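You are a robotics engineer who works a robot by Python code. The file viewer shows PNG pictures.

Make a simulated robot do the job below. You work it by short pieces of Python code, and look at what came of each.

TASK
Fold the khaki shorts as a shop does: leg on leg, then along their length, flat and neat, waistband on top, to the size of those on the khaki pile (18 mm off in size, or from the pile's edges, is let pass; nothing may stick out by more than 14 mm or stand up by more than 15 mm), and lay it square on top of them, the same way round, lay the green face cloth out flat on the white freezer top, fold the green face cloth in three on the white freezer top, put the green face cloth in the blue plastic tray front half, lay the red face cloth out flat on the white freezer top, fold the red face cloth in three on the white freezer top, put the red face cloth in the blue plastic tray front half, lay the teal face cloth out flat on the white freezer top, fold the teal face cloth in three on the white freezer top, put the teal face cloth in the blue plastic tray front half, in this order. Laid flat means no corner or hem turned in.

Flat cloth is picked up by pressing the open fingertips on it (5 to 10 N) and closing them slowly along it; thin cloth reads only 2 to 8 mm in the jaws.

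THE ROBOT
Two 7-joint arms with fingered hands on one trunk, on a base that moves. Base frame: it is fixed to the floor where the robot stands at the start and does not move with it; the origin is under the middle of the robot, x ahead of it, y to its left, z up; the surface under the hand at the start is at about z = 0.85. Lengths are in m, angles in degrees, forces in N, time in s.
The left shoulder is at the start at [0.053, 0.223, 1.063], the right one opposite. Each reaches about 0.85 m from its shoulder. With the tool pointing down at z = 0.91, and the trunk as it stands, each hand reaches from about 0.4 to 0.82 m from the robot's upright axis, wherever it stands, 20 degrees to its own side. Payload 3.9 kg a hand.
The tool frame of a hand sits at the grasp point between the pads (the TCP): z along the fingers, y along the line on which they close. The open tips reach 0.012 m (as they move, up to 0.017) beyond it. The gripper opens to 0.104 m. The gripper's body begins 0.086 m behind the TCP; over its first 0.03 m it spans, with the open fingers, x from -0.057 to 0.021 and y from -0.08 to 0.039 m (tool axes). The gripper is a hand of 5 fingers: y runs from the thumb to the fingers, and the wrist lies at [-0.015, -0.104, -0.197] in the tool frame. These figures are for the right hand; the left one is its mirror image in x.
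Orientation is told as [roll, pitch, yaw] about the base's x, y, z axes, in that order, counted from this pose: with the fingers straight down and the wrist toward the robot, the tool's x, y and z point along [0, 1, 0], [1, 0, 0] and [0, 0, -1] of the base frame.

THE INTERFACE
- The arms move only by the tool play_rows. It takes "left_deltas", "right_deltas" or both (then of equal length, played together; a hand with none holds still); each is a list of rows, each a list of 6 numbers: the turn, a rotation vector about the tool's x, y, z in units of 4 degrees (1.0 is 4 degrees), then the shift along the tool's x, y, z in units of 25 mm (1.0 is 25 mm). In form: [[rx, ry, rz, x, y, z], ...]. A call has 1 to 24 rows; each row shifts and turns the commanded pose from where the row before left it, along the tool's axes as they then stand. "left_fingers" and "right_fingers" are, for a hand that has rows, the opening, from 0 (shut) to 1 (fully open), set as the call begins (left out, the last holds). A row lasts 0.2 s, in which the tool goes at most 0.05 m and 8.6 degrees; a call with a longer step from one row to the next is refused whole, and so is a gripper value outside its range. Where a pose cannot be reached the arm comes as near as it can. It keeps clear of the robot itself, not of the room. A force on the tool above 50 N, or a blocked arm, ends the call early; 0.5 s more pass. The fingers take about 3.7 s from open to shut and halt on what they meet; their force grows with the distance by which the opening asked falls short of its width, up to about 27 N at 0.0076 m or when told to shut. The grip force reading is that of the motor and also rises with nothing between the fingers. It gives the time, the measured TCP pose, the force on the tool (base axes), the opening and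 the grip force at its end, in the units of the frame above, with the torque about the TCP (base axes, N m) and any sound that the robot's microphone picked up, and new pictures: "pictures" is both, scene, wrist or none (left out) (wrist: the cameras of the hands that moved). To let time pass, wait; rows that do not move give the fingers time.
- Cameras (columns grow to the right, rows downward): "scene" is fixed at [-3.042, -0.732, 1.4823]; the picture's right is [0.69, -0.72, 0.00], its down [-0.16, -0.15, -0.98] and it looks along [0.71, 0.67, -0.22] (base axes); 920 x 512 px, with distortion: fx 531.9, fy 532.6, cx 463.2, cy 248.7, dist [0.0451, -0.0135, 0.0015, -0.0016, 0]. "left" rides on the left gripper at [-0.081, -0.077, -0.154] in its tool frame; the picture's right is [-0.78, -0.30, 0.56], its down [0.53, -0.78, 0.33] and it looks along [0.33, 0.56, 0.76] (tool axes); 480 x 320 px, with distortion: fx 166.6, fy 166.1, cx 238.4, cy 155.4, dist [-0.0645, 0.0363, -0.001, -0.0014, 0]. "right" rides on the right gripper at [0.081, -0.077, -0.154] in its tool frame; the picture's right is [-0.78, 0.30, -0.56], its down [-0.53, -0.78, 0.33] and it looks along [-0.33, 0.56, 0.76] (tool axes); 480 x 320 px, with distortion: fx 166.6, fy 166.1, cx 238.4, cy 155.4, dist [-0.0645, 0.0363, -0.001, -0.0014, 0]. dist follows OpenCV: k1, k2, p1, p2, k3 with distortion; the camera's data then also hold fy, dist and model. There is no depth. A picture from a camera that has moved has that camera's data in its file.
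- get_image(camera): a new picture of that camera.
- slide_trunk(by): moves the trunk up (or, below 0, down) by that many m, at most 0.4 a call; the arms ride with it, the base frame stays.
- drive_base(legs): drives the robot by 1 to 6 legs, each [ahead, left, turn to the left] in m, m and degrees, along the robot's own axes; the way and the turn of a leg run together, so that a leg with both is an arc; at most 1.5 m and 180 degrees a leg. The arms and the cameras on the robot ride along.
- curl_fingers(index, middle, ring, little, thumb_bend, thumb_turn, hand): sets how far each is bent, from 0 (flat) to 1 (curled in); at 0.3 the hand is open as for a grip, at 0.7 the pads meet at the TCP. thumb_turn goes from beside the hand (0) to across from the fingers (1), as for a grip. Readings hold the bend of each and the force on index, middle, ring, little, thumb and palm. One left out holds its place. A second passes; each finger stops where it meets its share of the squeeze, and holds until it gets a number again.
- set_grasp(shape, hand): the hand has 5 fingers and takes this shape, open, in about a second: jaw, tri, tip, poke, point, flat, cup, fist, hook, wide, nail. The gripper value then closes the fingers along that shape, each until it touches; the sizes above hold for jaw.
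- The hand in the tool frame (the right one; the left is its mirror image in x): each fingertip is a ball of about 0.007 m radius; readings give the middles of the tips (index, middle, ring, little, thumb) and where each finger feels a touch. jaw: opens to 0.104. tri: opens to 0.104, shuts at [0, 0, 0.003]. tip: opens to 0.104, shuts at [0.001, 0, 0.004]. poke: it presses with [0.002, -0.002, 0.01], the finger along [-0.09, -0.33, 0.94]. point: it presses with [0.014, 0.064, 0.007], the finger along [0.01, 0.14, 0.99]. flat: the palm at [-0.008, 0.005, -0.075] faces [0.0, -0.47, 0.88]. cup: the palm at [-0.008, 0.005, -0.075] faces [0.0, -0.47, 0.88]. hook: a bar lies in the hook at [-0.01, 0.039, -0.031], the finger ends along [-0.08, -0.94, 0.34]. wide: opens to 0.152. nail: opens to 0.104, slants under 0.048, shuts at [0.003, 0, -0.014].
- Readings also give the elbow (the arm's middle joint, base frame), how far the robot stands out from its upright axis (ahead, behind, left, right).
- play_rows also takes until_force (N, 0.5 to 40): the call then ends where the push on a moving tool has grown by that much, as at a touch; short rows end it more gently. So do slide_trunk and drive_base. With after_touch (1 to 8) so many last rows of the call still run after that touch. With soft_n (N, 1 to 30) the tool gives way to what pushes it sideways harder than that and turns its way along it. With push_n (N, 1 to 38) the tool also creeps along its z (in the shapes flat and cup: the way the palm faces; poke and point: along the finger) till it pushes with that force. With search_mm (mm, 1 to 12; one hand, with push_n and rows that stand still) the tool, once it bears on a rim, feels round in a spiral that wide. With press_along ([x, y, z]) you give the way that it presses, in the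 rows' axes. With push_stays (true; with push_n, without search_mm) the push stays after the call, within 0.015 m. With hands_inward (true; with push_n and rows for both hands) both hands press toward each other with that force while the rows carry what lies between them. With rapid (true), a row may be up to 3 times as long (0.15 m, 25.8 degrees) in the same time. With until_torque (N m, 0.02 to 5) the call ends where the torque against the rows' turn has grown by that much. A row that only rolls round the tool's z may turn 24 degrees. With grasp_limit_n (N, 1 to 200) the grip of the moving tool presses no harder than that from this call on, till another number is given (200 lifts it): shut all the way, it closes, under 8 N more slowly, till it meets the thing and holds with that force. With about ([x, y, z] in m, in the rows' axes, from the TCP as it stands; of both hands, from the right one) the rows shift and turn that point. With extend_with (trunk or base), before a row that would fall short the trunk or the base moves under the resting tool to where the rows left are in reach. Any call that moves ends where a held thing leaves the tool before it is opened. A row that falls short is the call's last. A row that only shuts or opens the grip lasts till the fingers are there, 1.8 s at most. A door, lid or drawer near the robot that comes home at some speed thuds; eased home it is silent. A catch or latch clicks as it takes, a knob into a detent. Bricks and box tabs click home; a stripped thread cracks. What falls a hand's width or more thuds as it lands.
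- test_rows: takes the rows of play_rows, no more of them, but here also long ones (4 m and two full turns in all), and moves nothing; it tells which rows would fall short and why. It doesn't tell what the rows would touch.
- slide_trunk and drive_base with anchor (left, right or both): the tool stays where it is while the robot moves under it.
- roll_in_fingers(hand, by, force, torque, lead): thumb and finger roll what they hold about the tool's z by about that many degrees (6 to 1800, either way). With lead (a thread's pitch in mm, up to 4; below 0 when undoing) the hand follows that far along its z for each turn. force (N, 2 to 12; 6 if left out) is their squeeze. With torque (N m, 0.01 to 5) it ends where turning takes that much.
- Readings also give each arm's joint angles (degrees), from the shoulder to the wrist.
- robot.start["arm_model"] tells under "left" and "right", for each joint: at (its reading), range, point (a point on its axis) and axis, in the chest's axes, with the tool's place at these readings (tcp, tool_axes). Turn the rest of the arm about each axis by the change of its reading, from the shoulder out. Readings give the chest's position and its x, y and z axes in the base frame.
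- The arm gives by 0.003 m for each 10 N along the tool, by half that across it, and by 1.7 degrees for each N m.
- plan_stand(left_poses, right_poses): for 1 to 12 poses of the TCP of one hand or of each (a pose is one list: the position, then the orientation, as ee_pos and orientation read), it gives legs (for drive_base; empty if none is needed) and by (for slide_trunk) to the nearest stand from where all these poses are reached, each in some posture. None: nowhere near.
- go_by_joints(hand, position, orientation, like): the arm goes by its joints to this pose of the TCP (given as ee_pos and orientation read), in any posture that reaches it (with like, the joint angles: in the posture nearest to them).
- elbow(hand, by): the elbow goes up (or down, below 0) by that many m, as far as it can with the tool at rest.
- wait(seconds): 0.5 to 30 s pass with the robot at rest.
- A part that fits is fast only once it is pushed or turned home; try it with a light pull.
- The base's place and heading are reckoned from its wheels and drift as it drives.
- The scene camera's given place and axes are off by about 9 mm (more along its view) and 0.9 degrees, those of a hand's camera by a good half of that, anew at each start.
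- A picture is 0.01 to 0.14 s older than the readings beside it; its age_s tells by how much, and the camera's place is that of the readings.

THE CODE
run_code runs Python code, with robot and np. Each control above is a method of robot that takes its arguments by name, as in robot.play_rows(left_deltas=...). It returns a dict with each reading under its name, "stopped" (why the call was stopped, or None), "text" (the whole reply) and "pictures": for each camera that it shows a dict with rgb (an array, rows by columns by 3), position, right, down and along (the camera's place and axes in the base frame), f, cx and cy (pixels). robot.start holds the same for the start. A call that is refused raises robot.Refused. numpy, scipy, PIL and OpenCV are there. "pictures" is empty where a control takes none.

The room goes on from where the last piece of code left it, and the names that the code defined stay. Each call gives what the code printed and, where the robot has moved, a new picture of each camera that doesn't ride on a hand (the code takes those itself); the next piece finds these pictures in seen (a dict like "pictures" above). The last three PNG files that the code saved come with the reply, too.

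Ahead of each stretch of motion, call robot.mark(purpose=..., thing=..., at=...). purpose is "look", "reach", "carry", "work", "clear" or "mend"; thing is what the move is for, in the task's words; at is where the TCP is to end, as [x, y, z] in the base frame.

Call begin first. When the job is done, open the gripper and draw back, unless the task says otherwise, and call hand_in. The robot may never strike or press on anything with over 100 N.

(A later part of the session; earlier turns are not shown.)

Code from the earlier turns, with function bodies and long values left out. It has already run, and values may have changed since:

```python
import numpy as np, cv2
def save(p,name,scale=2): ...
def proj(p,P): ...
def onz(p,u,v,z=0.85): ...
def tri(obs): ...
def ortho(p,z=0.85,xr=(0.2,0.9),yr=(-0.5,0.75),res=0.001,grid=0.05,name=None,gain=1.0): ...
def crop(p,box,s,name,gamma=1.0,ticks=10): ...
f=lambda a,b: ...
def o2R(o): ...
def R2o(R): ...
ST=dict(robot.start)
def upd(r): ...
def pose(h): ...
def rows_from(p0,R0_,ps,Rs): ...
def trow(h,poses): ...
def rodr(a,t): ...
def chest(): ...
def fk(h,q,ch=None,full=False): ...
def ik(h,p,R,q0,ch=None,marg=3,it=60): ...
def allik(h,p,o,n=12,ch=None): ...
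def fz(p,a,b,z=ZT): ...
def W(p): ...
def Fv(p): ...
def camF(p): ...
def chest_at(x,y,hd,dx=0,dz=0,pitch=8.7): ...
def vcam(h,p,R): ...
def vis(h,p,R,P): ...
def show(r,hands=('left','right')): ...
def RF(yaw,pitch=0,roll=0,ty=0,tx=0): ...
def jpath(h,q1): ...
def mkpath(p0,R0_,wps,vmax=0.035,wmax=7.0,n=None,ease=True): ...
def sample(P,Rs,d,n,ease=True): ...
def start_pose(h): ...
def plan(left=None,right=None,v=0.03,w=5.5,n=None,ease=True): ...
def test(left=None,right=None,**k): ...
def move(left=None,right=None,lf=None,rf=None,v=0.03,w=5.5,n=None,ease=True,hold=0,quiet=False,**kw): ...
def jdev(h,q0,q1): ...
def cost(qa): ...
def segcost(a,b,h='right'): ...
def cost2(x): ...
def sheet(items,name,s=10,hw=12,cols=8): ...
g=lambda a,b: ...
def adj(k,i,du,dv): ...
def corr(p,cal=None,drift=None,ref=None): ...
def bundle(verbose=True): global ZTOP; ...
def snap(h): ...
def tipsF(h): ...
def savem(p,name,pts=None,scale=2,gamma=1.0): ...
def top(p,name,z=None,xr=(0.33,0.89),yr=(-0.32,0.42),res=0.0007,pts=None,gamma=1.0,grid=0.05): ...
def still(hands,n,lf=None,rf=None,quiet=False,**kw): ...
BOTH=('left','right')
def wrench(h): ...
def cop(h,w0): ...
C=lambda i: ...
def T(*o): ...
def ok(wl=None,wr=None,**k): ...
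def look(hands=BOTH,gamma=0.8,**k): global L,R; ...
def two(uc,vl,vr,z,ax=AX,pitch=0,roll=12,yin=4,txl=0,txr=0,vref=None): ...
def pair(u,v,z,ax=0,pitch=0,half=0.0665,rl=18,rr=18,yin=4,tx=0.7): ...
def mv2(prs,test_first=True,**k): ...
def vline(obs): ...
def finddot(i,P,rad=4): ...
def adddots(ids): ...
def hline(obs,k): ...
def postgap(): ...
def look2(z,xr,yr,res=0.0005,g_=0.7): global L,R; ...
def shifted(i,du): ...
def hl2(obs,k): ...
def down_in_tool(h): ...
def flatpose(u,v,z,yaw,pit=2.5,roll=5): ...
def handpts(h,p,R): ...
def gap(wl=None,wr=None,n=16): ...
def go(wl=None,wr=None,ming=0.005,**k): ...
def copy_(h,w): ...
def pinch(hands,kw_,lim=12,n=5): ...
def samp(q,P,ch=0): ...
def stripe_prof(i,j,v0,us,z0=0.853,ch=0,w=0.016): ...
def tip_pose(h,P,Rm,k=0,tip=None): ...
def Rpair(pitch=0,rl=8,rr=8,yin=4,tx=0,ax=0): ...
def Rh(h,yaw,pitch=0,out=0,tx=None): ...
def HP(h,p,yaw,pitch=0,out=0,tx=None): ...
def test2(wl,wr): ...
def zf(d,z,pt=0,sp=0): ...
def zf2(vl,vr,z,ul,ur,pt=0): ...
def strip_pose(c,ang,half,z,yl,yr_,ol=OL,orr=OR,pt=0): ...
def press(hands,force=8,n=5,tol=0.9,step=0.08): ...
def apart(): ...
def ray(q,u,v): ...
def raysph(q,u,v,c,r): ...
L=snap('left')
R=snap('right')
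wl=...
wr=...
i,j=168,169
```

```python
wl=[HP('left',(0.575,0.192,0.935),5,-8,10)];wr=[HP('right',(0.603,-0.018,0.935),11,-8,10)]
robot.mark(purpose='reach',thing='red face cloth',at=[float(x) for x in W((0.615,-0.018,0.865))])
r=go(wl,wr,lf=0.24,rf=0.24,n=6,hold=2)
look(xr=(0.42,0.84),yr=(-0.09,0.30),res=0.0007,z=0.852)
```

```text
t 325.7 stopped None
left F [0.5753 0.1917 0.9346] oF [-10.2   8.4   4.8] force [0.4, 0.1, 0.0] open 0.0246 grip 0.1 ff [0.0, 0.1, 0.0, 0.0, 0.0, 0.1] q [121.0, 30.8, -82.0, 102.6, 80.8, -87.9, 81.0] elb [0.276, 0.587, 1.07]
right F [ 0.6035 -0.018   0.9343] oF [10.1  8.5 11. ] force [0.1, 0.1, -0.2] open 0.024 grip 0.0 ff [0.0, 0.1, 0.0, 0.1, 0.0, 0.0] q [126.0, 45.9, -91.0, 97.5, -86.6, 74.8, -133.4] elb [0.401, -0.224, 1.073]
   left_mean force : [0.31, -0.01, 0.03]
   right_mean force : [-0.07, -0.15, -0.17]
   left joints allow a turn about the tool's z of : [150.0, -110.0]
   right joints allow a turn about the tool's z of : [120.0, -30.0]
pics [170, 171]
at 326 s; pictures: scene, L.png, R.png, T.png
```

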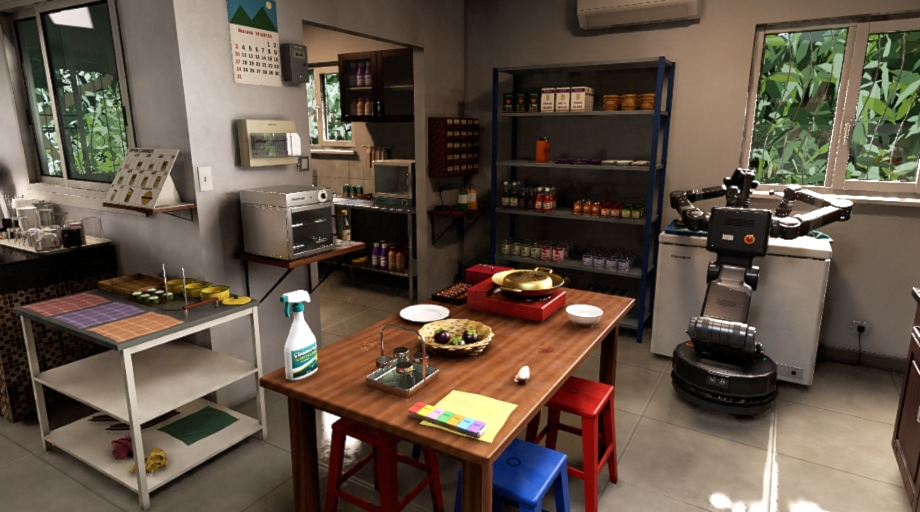

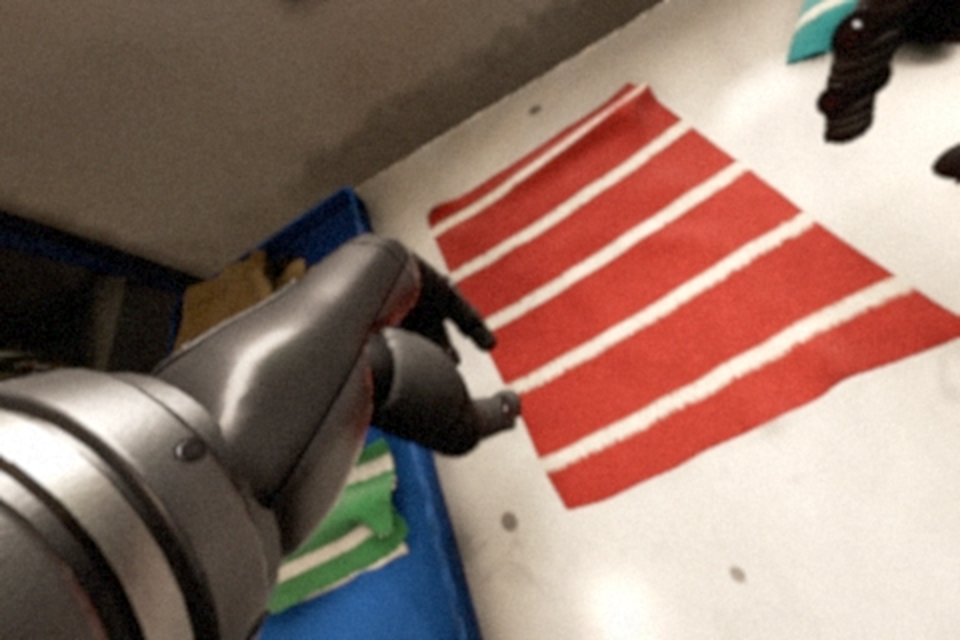

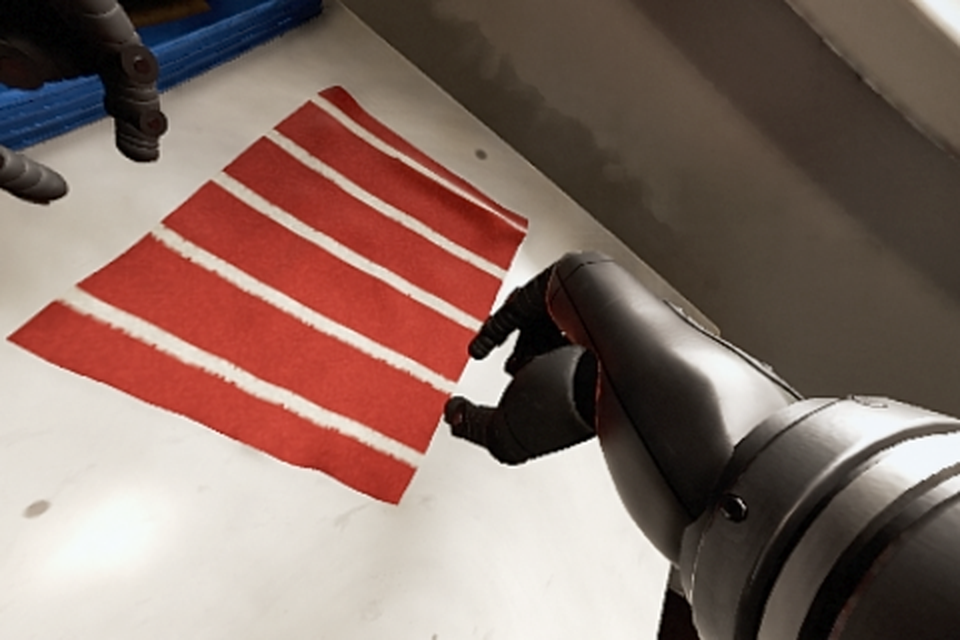

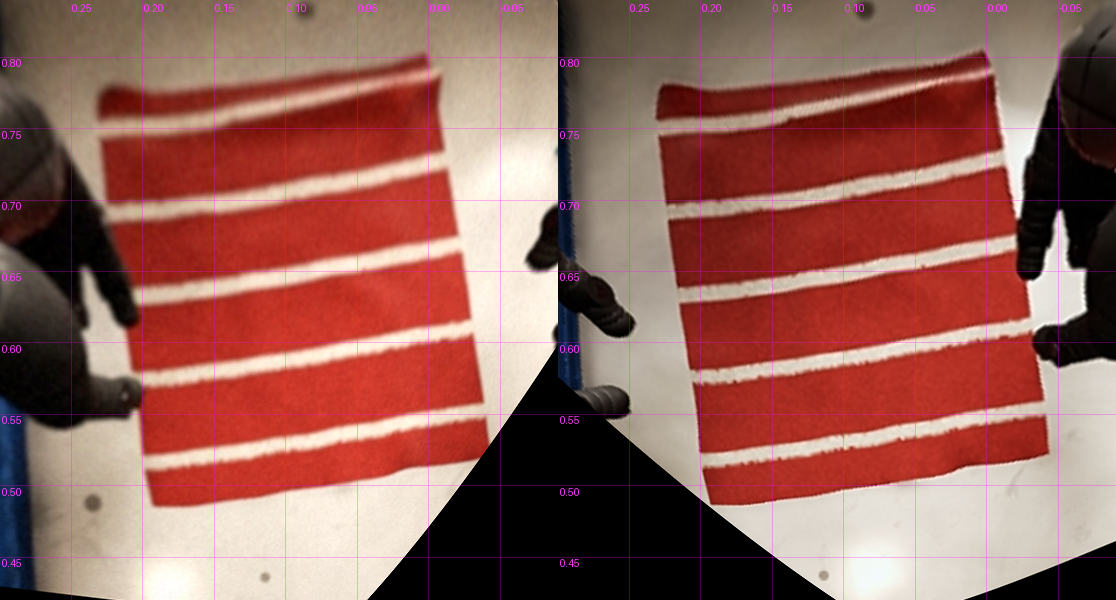

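```python
yl,yr_,ol,orr=7,9,10,11
wl=[HP('left',(0.5845,0.190,0.89),yl,-1,ol),HP('left',(0.585,0.190,0.869),yl,0,ol,0.6)];wr=[HP('right',(0.6145,-0.0125,0.89),yr_,-1,orr),HP('right',(0.615,-0.0125,0.869),yr_,0,orr,0.3)]
r=go(wl,wr,n=6,quiet=True)
kwB=press(BOTH,7)
for h in BOTH:print(np.round(tipsF(h)[[0,4]],4),ST[h+'_wrist_force'])
```

```text
{'left': ([7.0, 7.3], 19.5, 0.8624), 'right': ([-3.2, 9.6], 19.9, 0.8617)}
[[0.6039 0.1901 0.8579]
 [0.5652 0.1848 0.8608]] [0.4, 0.8, 7.5]
[[ 0.6331 -0.0065  0.858 ]
 [ 0.5938 -0.0121  0.8587]] [-0.1, -2.1, 9.4]
at 329 s; pictures: scene
```

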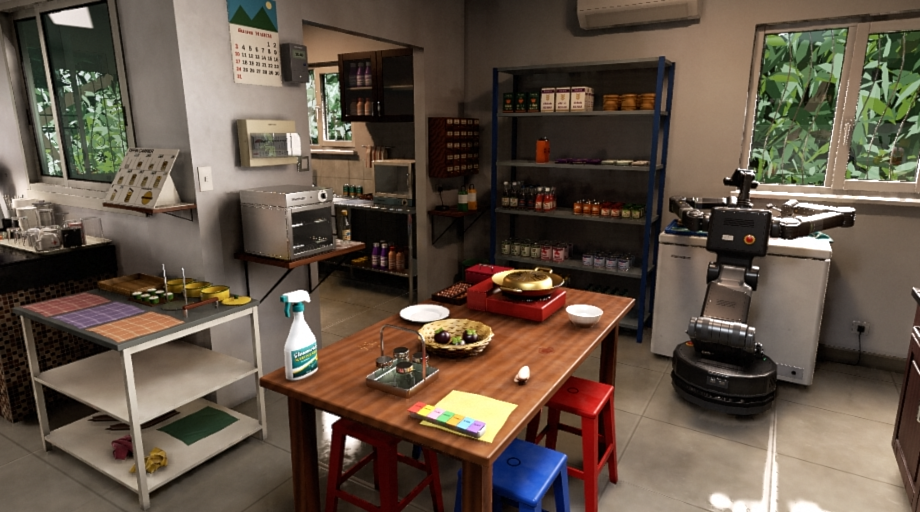

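```python
pinch(BOTH,kwB,10)
pl0=Fv(pose('left')[0]);pr0=Fv(pose('right')[0]);dn=np.array([0.99,0.139,0]);ds=np.array([-0.139,0.99,0])
def zf(d,z,pt=0,sp=0):
    return HP('left',(*(pl0+d*dn+sp*ds)[:2],z),yl,pt,ol),HP('right',(*(pr0+d*dn-sp*ds)[:2],z),yr_,pt,orr)
P=[zf(0.002,0.880),zf(0.014,0.908,sp=0.001),zf(0.035,0.938,sp=0.002),zf(0.062,0.958,sp=0.002)]
robot.mark(purpose='work',thing='red face cloth',at=[float(x) for x in zf(0.17,0.873)[1][0]])
r=go([p[0] for p in P],[p[1] for p in P],n=9);apart()
look(xr=(0.56,0.86),yr=(-0.07,0.27),res=0.0006,z=0.852)
```

```text
t 332.1 stopped None
left F [0.5852 0.1879 0.8629] oF [-10.    0.6   6.9] force [1.3, -2.3, 6.7] open 0.0 grip 9.9 ff [0.0, 0.0, 0.0, 0.1, 0.0, 0.0] q [115.6, 31.6, -89.1, 110.9, 64.6, -82.1, 91.5] elb [0.281, 0.592, 1.038]
right F [ 0.6144 -0.0077  0.8604] oF [11.4 -0.1  9.3] force [-1.0, 3.4, 7.5] open 0.0 grip 10.0 ff [0.1, 0.1, 0.1, 0.0, 0.1, 0.0] q [119.1, 49.9, -95.8, 107.5, -103.2, 60.5, -122.3] elb [0.4, -0.241, 1.038]
   left_mean force : [0.73, -1.32, 7.15]
   right_mean force : [-1.09, 1.35, 5.17]
   left joints allow a turn about the tool's z of : [220.0, -130.0]
   right joints allow a turn about the tool's z of : [320.0, -30.0]
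left tips apart 0.0145
right tips apart 0.0097
t 334.6 stopped None
left F [0.6461 0.1989 0.9543] oF [-9.5  0.4  6.9] force [0.4, 0.0, 0.2] open 0.0 grip 10.1 ff [0.1, 0.1, 0.0, 0.0, 0.1, 0.0] q [122.6, 27.6, -84.2, 92.3, 73.6, -83.8, 75.3] elb [0.287, 0.572, 1.0761]
right F [ 0.6766 -0.0021  0.9532] oF [10.7  0.8  8.9] force [-0.3, -0.2, 0.2] open 0.0 grip 3.2 ff [0.0, 0.1, 0.0, 0.0, 0.0, 0.1] q [124.8, 39.0, -90.1, 85.5, -91.8, 69.2, -135.9] elb [0.421, -0.188, 1.074]
   left joints allow a turn about the tool's z of : [140.0, -100.0]
   right joints allow a turn about the tool's z of : [110.0, -20.0]
{'left': 0.0145, 'right': 0.0109}
pics [172, 173]
at 335 s; pictures: scene, L.png, R.png, T.png
```

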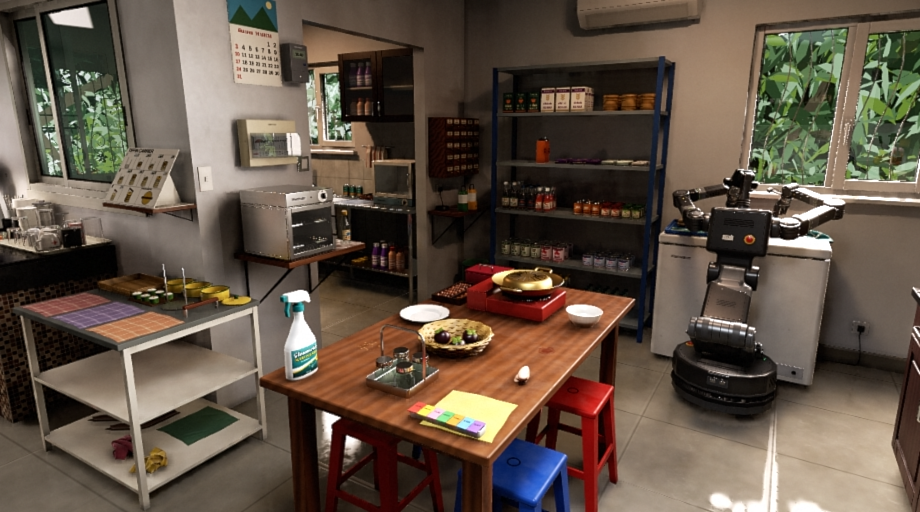

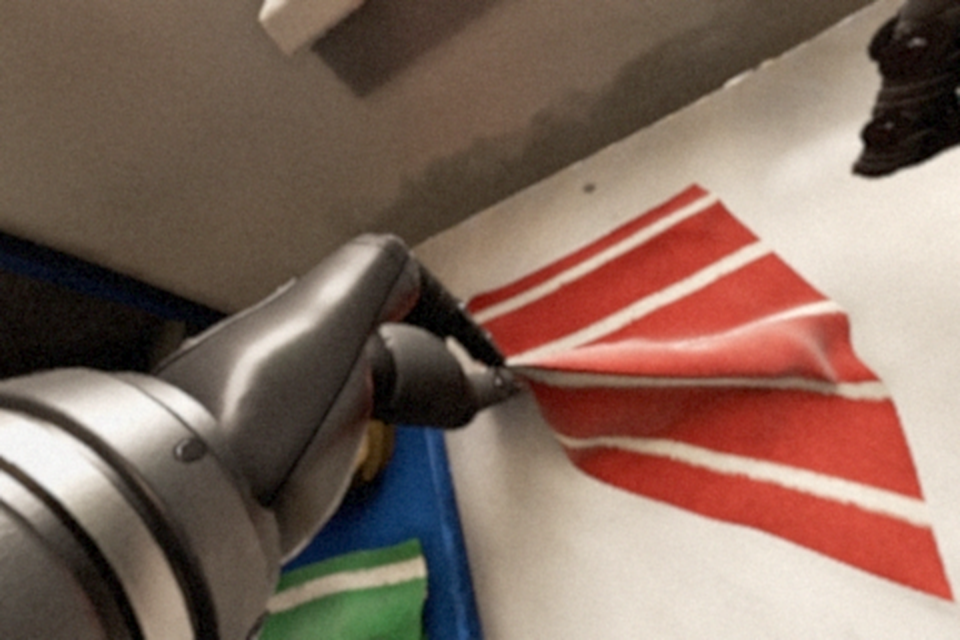

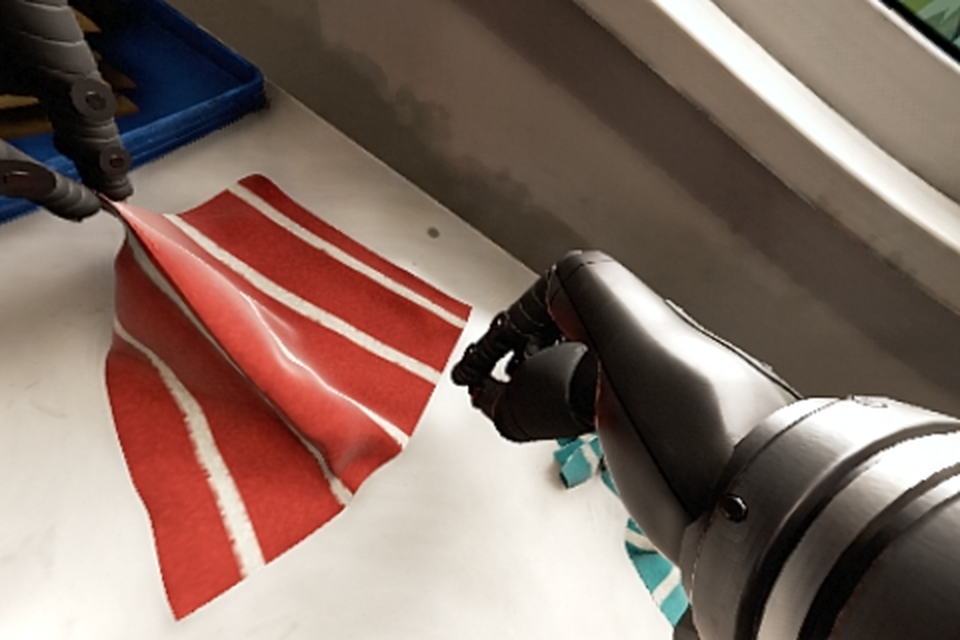

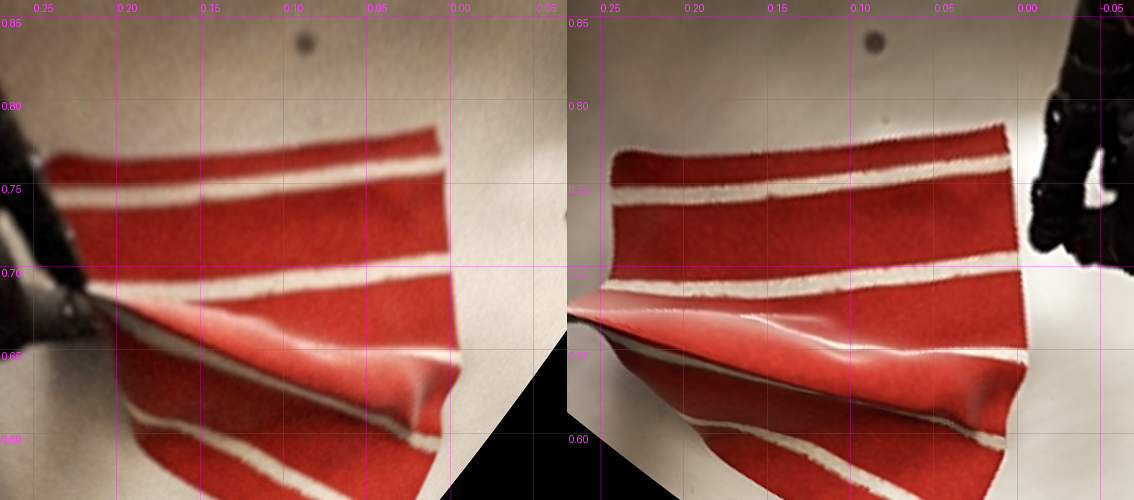

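```python
i,j=172,173
for nm,a,b in(('s3 end',(838,306),(406,443)),('crest',(851,345),(372,474)),('s4 end',(886,388),(347,501)),('s5 end',(926,511),(253,573)),('corner',(953,600),(176,620)),('s4 kink',(838,383),(331,477)),('FR',(697,184),(471,306))):
    print(nm,end=' ');T((i,*g(*a)),(j,*g(*b)))
crop(L,(370,130,470,230),9,'L.png',0.9);crop(R,(130,190,230,290),9,'R.png',0.9);print(ST['right_fingertips'],ST['left_fingertips'])
```

```text
s3 end [ 0.6449 -0.006   0.8522] [(-0.5, -0.4), (-0.2, 0.4)]
crest [0.6171 0.0046 0.8549] [(2.1, 1.4), (0.6, -1.6)]
s4 end [0.5932 0.009  0.857 ] [(0.1, 0.0), (0.0, -0.1)]
s5 end [0.5402 0.0324 0.8526] [(1.3, 0.9), (0.4, -0.8)]
corner [0.5137 0.0502 0.855 ] [(-0.9, -0.6), (0.0, -0.1)]
s4 kink [0.6001 0.0273 0.8637] [(0.1, 0.0), (0.0, -0.1)]
FR [0.7828 0.009  0.8536] [(-0.6, -0.9), (-0.4, 0.9)]
[[0.0052, -0.0031, 0.0017], [-0.0079, -0.0041, -0.0508], [-0.0257, -0.0066, -0.0579], [-0.0374, -0.0084, -0.0652], [-0.0055, -0.0016, 0.0004]] [[-0.0019, 0.0049, 0.0051], [0.008, -0.0025, -0.0594], [0.0245, -0.0045, -0.0655], [0.037, -0.0046, -0.0709], [0.0002, -0.0094, 0.0045]]
at 335 s; pictures: L.png, R.png
```

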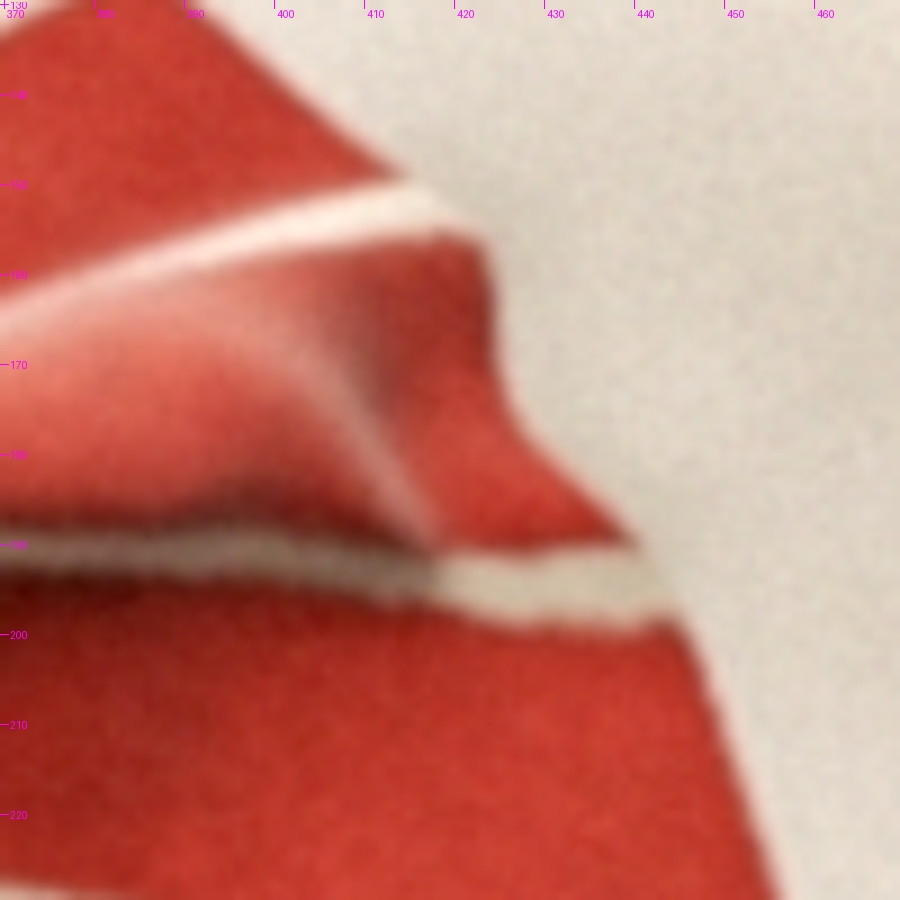

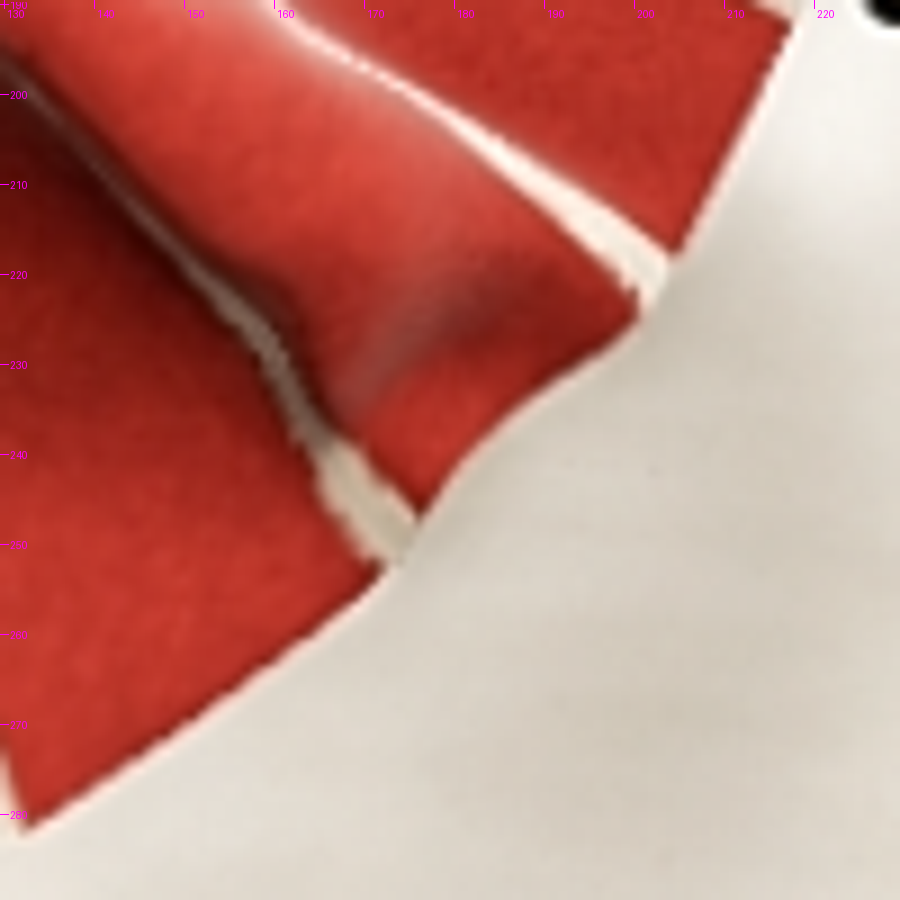

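```python
wr=[HP('right',(0.63,0.012,0.915),-2,0,6),HP('right',(0.608,0.0195,0.885),-11,0,3),HP('right',(0.6075,0.0195,0.869),-12,0,3,0.1)]
robot.mark(purpose='mend',thing='red face cloth',at=[float(x) for x in wr[-1][0]])
print(gap(None,wr))
r=go(None,wr,rf=0.25,n=8,quiet=True)
if r:
    kwR=press(['right'],7);print(np.round(tipsF('right')[[0,4]],4))
    look(xr=(0.52,0.70),yr=(-0.05,0.13),res=0.0004,z=0.853)
```

```text
0.003
NOT MOVED: hands gap 0.003
at 335 s; pictures: none, as the robot has not moved
```

```python
pl=Fv(pose('left')[0])
wl=[HP('left',pl+[-0.005,0.001,-0.005],4,0,14),HP('left',pl+[-0.015,0,-0.015],2,0,16),HP('left',pl+[-0.015,0,-0.016],2,0,16)]
wr=[HP('right',(0.63,0.012,0.915),2,0,7),HP('right',(0.608,0.0195,0.885),-4,0,4),HP('right',(0.6075,0.0195,0.869),-5,0,4,0.1)]
print(gap(wl,wr))
r=go(wl,wr,rf=0.25,n=8,quiet=True)
if r:
    kwR=press(['right'],7);print(np.round(tipsF('right')[[0,4]],4))
    look(xr=(0.52,0.70),yr=(-0.05,0.13),res=0.0004,z=0.853)
```

```text
0.023
{'right': ([-4.6, 5.1], 11.3, 0.8602)}
[[0.6184 0.0206 0.8586]
 [0.596  0.0222 0.8589]]
pics [174, 175]
at 339 s; pictures: scene, L.png, R.png, T.png
```

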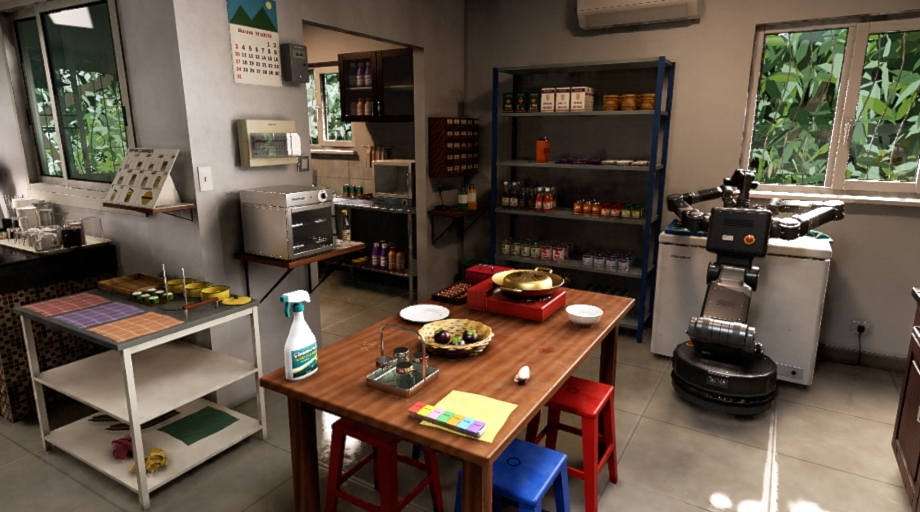

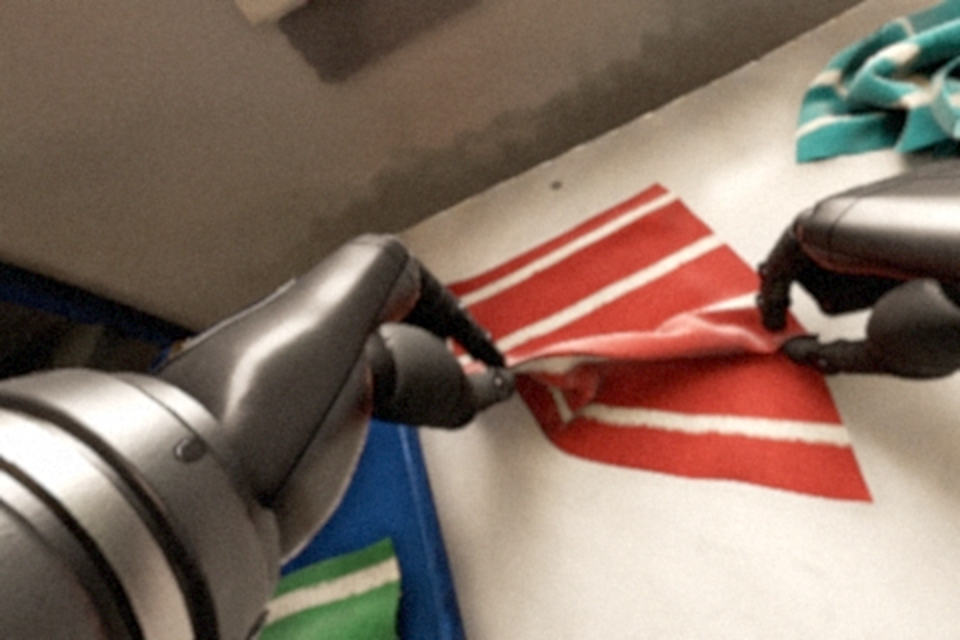

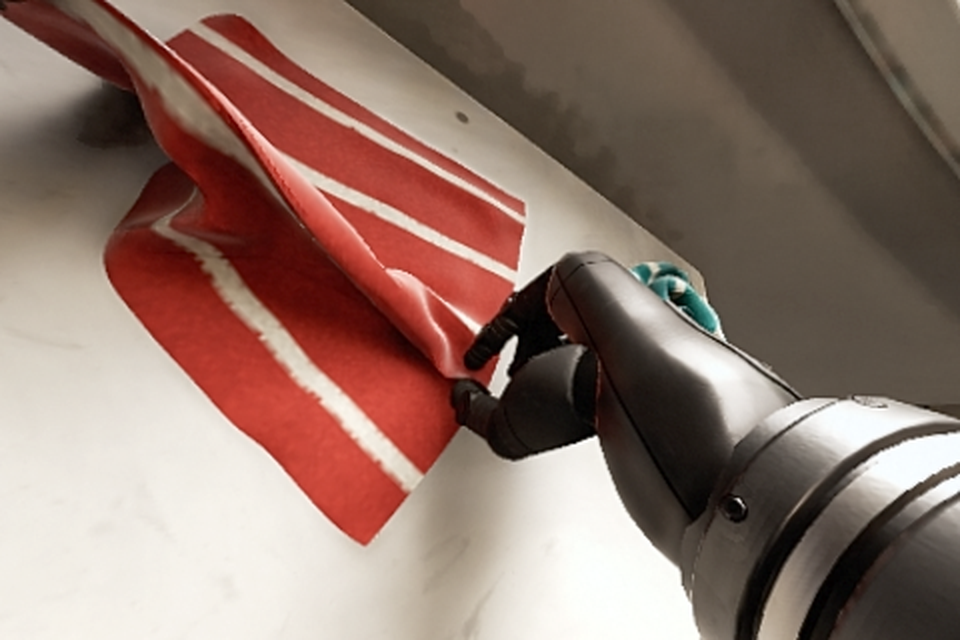

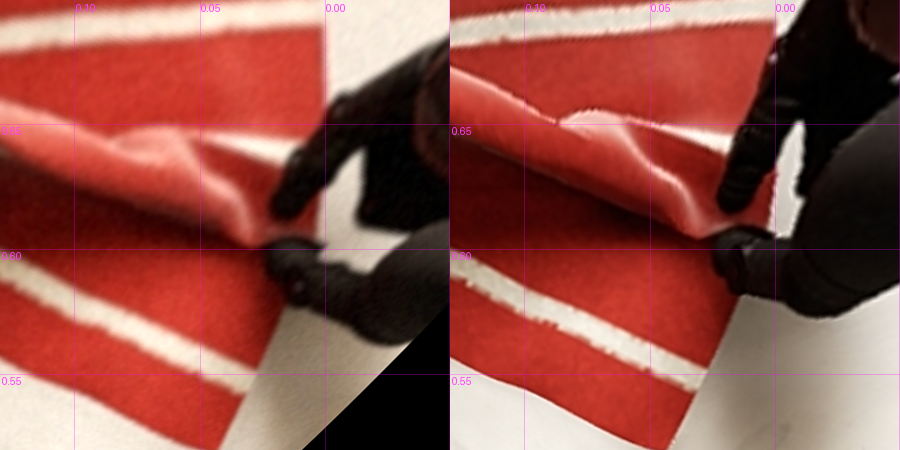

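```python
print({k:v for k,v in ST.items() if k.startswith('right')})
print({k:v for k,v in ST.items() if k.startswith('left') and 'finger' in k})
crop(R,(190,140,280,240),9,'R.png',0.7);crop(L,(340,130,440,210),9,'L.png',0.7)
```

```text
{'right_ee_pos': [0.5894, 0.1497, 0.8602], 'right_orientation': [4.1, -0.3, 7.3], 'right_wrist_force': [0.7, -0.6, 5.3], 'right_ft_torque': [0.04, 0.08, 0.05], 'right_opening': 0.0195, 'right_gripper_force': 1.2, 'right_shape': 'tip', 'right_bend': [0.69, 0.97, 0.99, 1.0, 0.62, 1.0], 'right_finger forces': [0.0, 0.1, 0.1, 0.0, 0.0, 0.2], 'right_fingertips': [[0.0018, 0.0105, 0.0018], [-0.0079, -0.0039, -0.0539], [-0.025, -0.0068, -0.0606], [-0.0358, -0.0079, -0.0662], [0.0014, -0.012, 0.0013]], 'right_joint angles': [124.0, 39.3, -99.7, 110.0, -111.7, 75.1, -98.7], 'right_elbow': [0.422, -0.189, 1.066], "right joints allow a turn about the tool's z of": [300.0, -50.0], 'right_mean force': [0.0, -0.25, 3.04], 'right_touch': [None, None, None, None, [-0.006, -0.0227, 0.0106]]}
{'left_finger forces': [0.0, 0.1, 0.0, 0.1, 0.0, 0.0], 'left_fingertips': [[-0.0005, 0.0045, 0.0052], [0.008, -0.0025, -0.0594], [0.0245, -0.0045, -0.0655], [0.037, -0.0046, -0.0709], [0.0002, -0.0094, 0.0045]]}
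at 339 s; pictures: R.png, L.png
```

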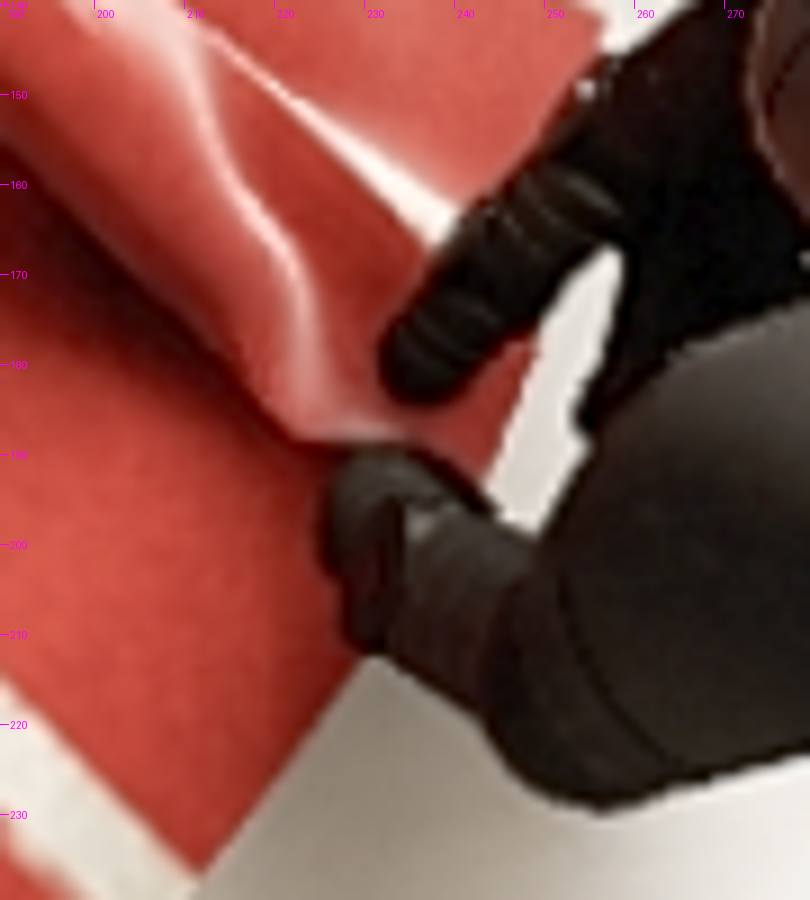

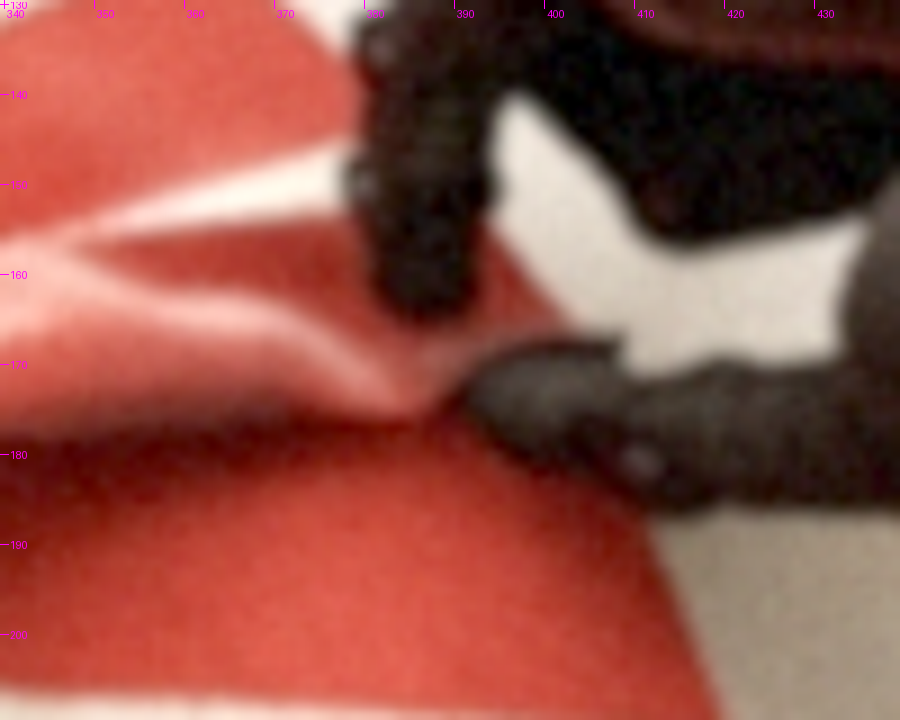

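```python
r=still(['right'],5,rf=0,grasp_limit_n=12,push_n=3,press_along=down_in_tool('right'));apart();print(ST['right_fingertips'][0],ST['right_fingertips'][4])
L=snap('left');R=snap('right');print(L['id'],R['id'])
crop(R,(190,140,280,240),9,'R.png',0.7);crop(L,(340,130,440,210),9,'L.png',0.7)
```

```text
t 340.2 stopped None
right F [0.6079 0.0192 0.86  ] oF [ 4.1 -0.2 -5.1] force [0.4, -0.3, 2.6] open 0.0122 grip 11.8 ff [0.1, 0.0, 0.1, 0.0, 0.1, 0.1] q [124.0, 39.4, -99.7, 110.0, -111.6, 75.2, -98.8] elb [0.422, -0.189, 1.066]
   left_mean force : [0.56, 0.03, 0.11]
   right_mean force : [0.29, -0.1, 2.94]
   right joints allow a turn about the tool's z of : [300.0, -50.0]
{'left': 0.0139, 'right': 0.0148}
[0.0012, 0.0064, 0.0019] [0.001, -0.0084, 0.0013]
176 177
at 340 s; pictures: scene, R.png, L.png
```

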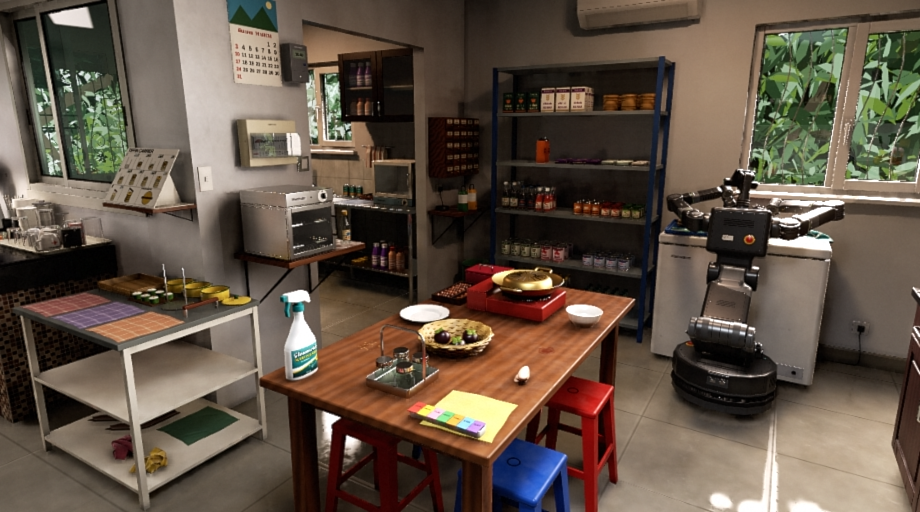

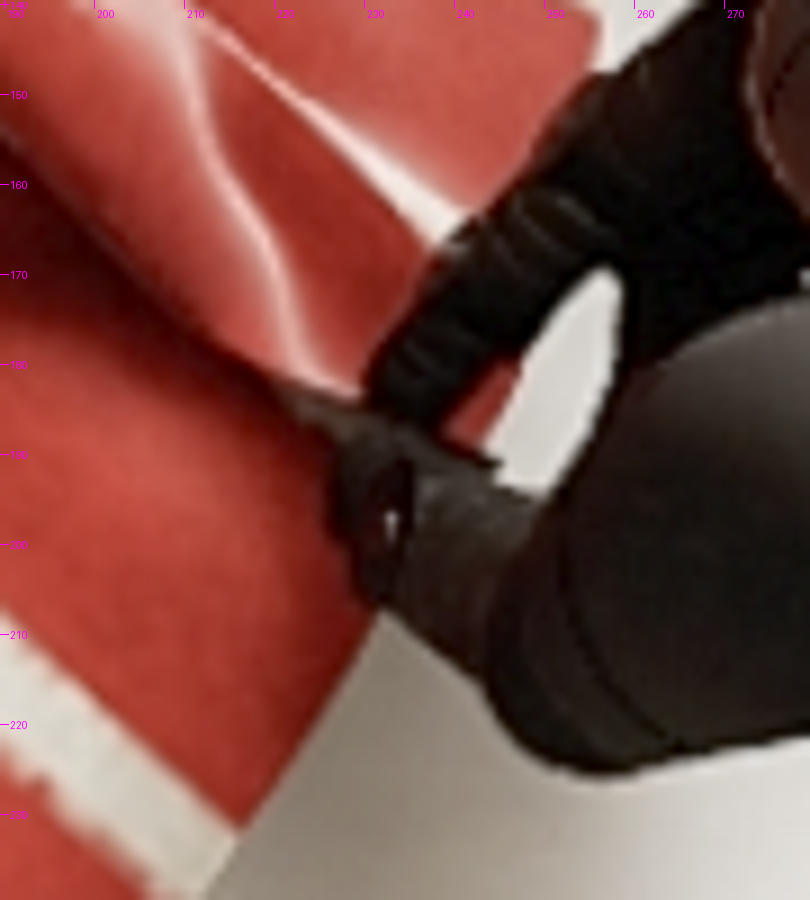

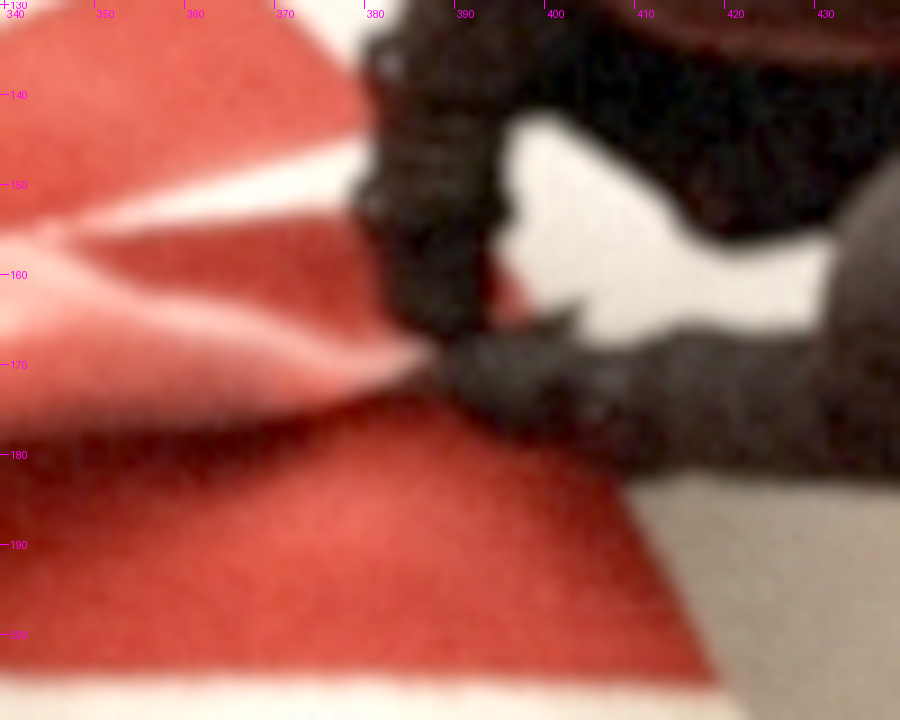

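```python
yl,yr_,ol,orr=2,6,12,9
wl=[HP('left',(0.634,0.203,0.942),2,0,15),HP('left',(0.644,0.21,0.952),yl,0,13),HP('left',(0.654,0.217,0.956),yl,0,ol)]
wr=[HP('right',(0.610,0.018,0.885),-3,0,6),HP('right',(0.638,0.016,0.932),2,0,8),HP('right',(0.668,0.015,0.958),yr_,0,orr)]
robot.mark(purpose='work',thing='red face cloth',at=[float(x) for x in W((0.779,0.024,0.873))])
r=go(wl,wr,n=9);apart()
look(xr=(0.56,0.86),yr=(-0.07,0.27),res=0.0006,z=0.852)
```

```text
t 342.4 stopped None
left F [0.6544 0.2162 0.9558] oF [-11.8   0.3   1.7] force [0.3, 0.0, -0.1] open 0.0 grip 9.9 ff [0.1, 0.0, 0.0, 0.0, 0.0, 0.1] q [120.4, 31.6, -81.6, 91.8, 75.3, -79.7, 67.2] elb [0.276, 0.591, 1.062]
right F [0.6676 0.0152 0.9562] oF [8.8 0.6 6.2] force [-0.1, 0.0, 0.0] open 0.0118 grip 12.3 ff [0.1, 0.0, 0.1, 0.0, 0.1, 0.0] q [126.4, 36.9, -90.7, 88.2, -94.9, 71.6, -129.0] elb [0.423, -0.177, 1.082]
   left joints allow a turn about the tool's z of : [130.0, -100.0]
   right joints allow a turn about the tool's z of : [110.0, -30.0]
{'left': 0.0139, 'right': 0.0148}
pics [178, 179]
at 343 s; pictures: scene, L.png, R.png, T.png
```

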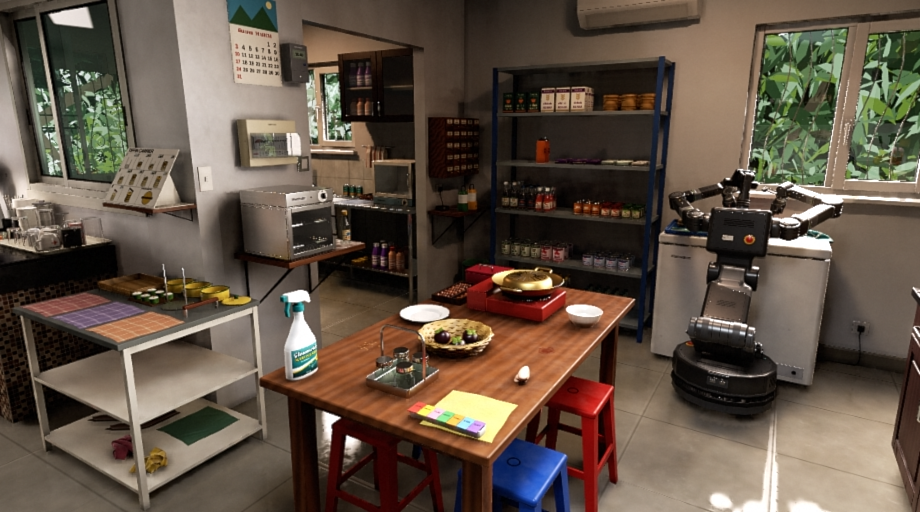

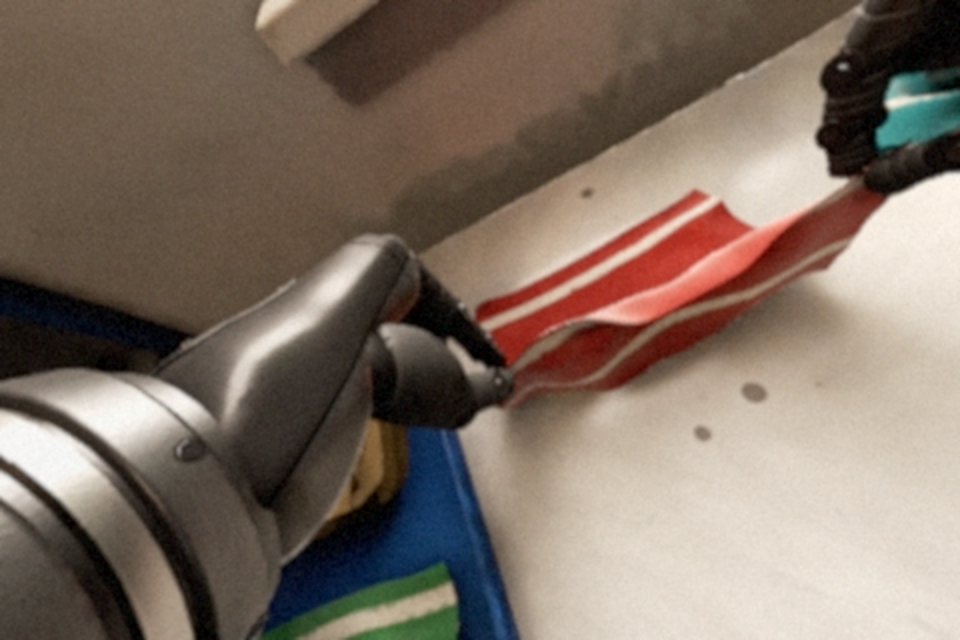

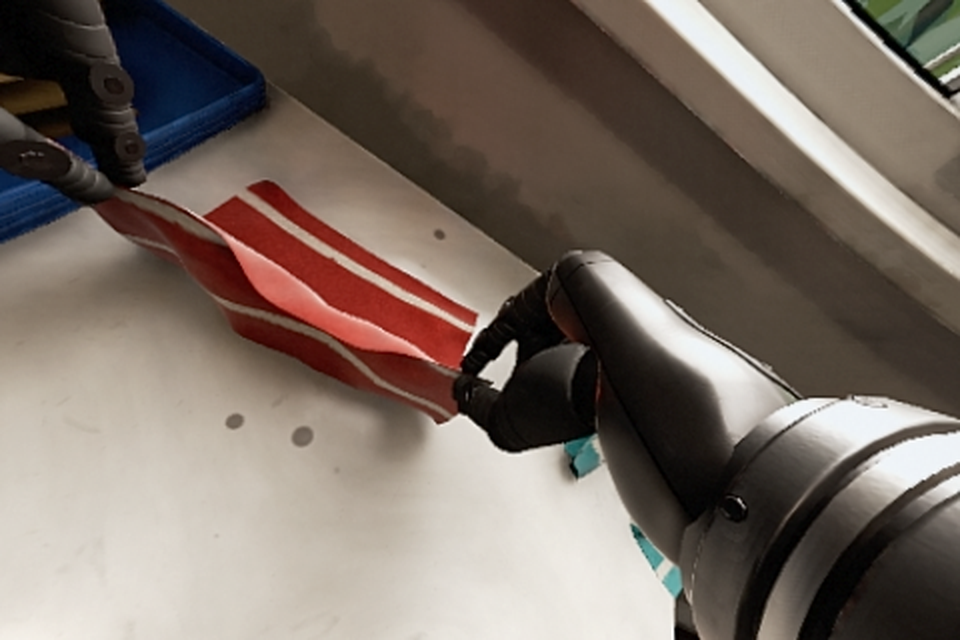

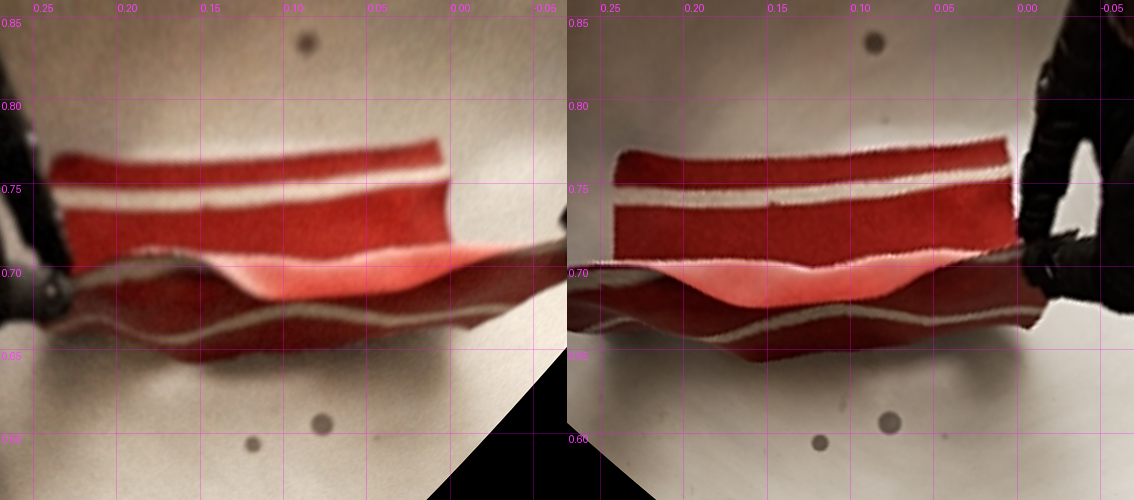

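```python
import inspect
for h in ('left','right'):
    p,R=pose(h); print(h,Fv(p))
apart()
```

```text
<lambda> (a, b)
left [0.6544 0.2162 0.9558]
right [0.6676 0.0152 0.9562]
{'left': 0.0139, 'right': 0.0148}
at 343 s; pictures: none, as the robot has not moved
```

```python
look(xr=(0.4,0.87),yr=(-0.1,0.34))
```

```text
pics [180, 181]
at 343 s; pictures: L.png, R.png, T.png
```

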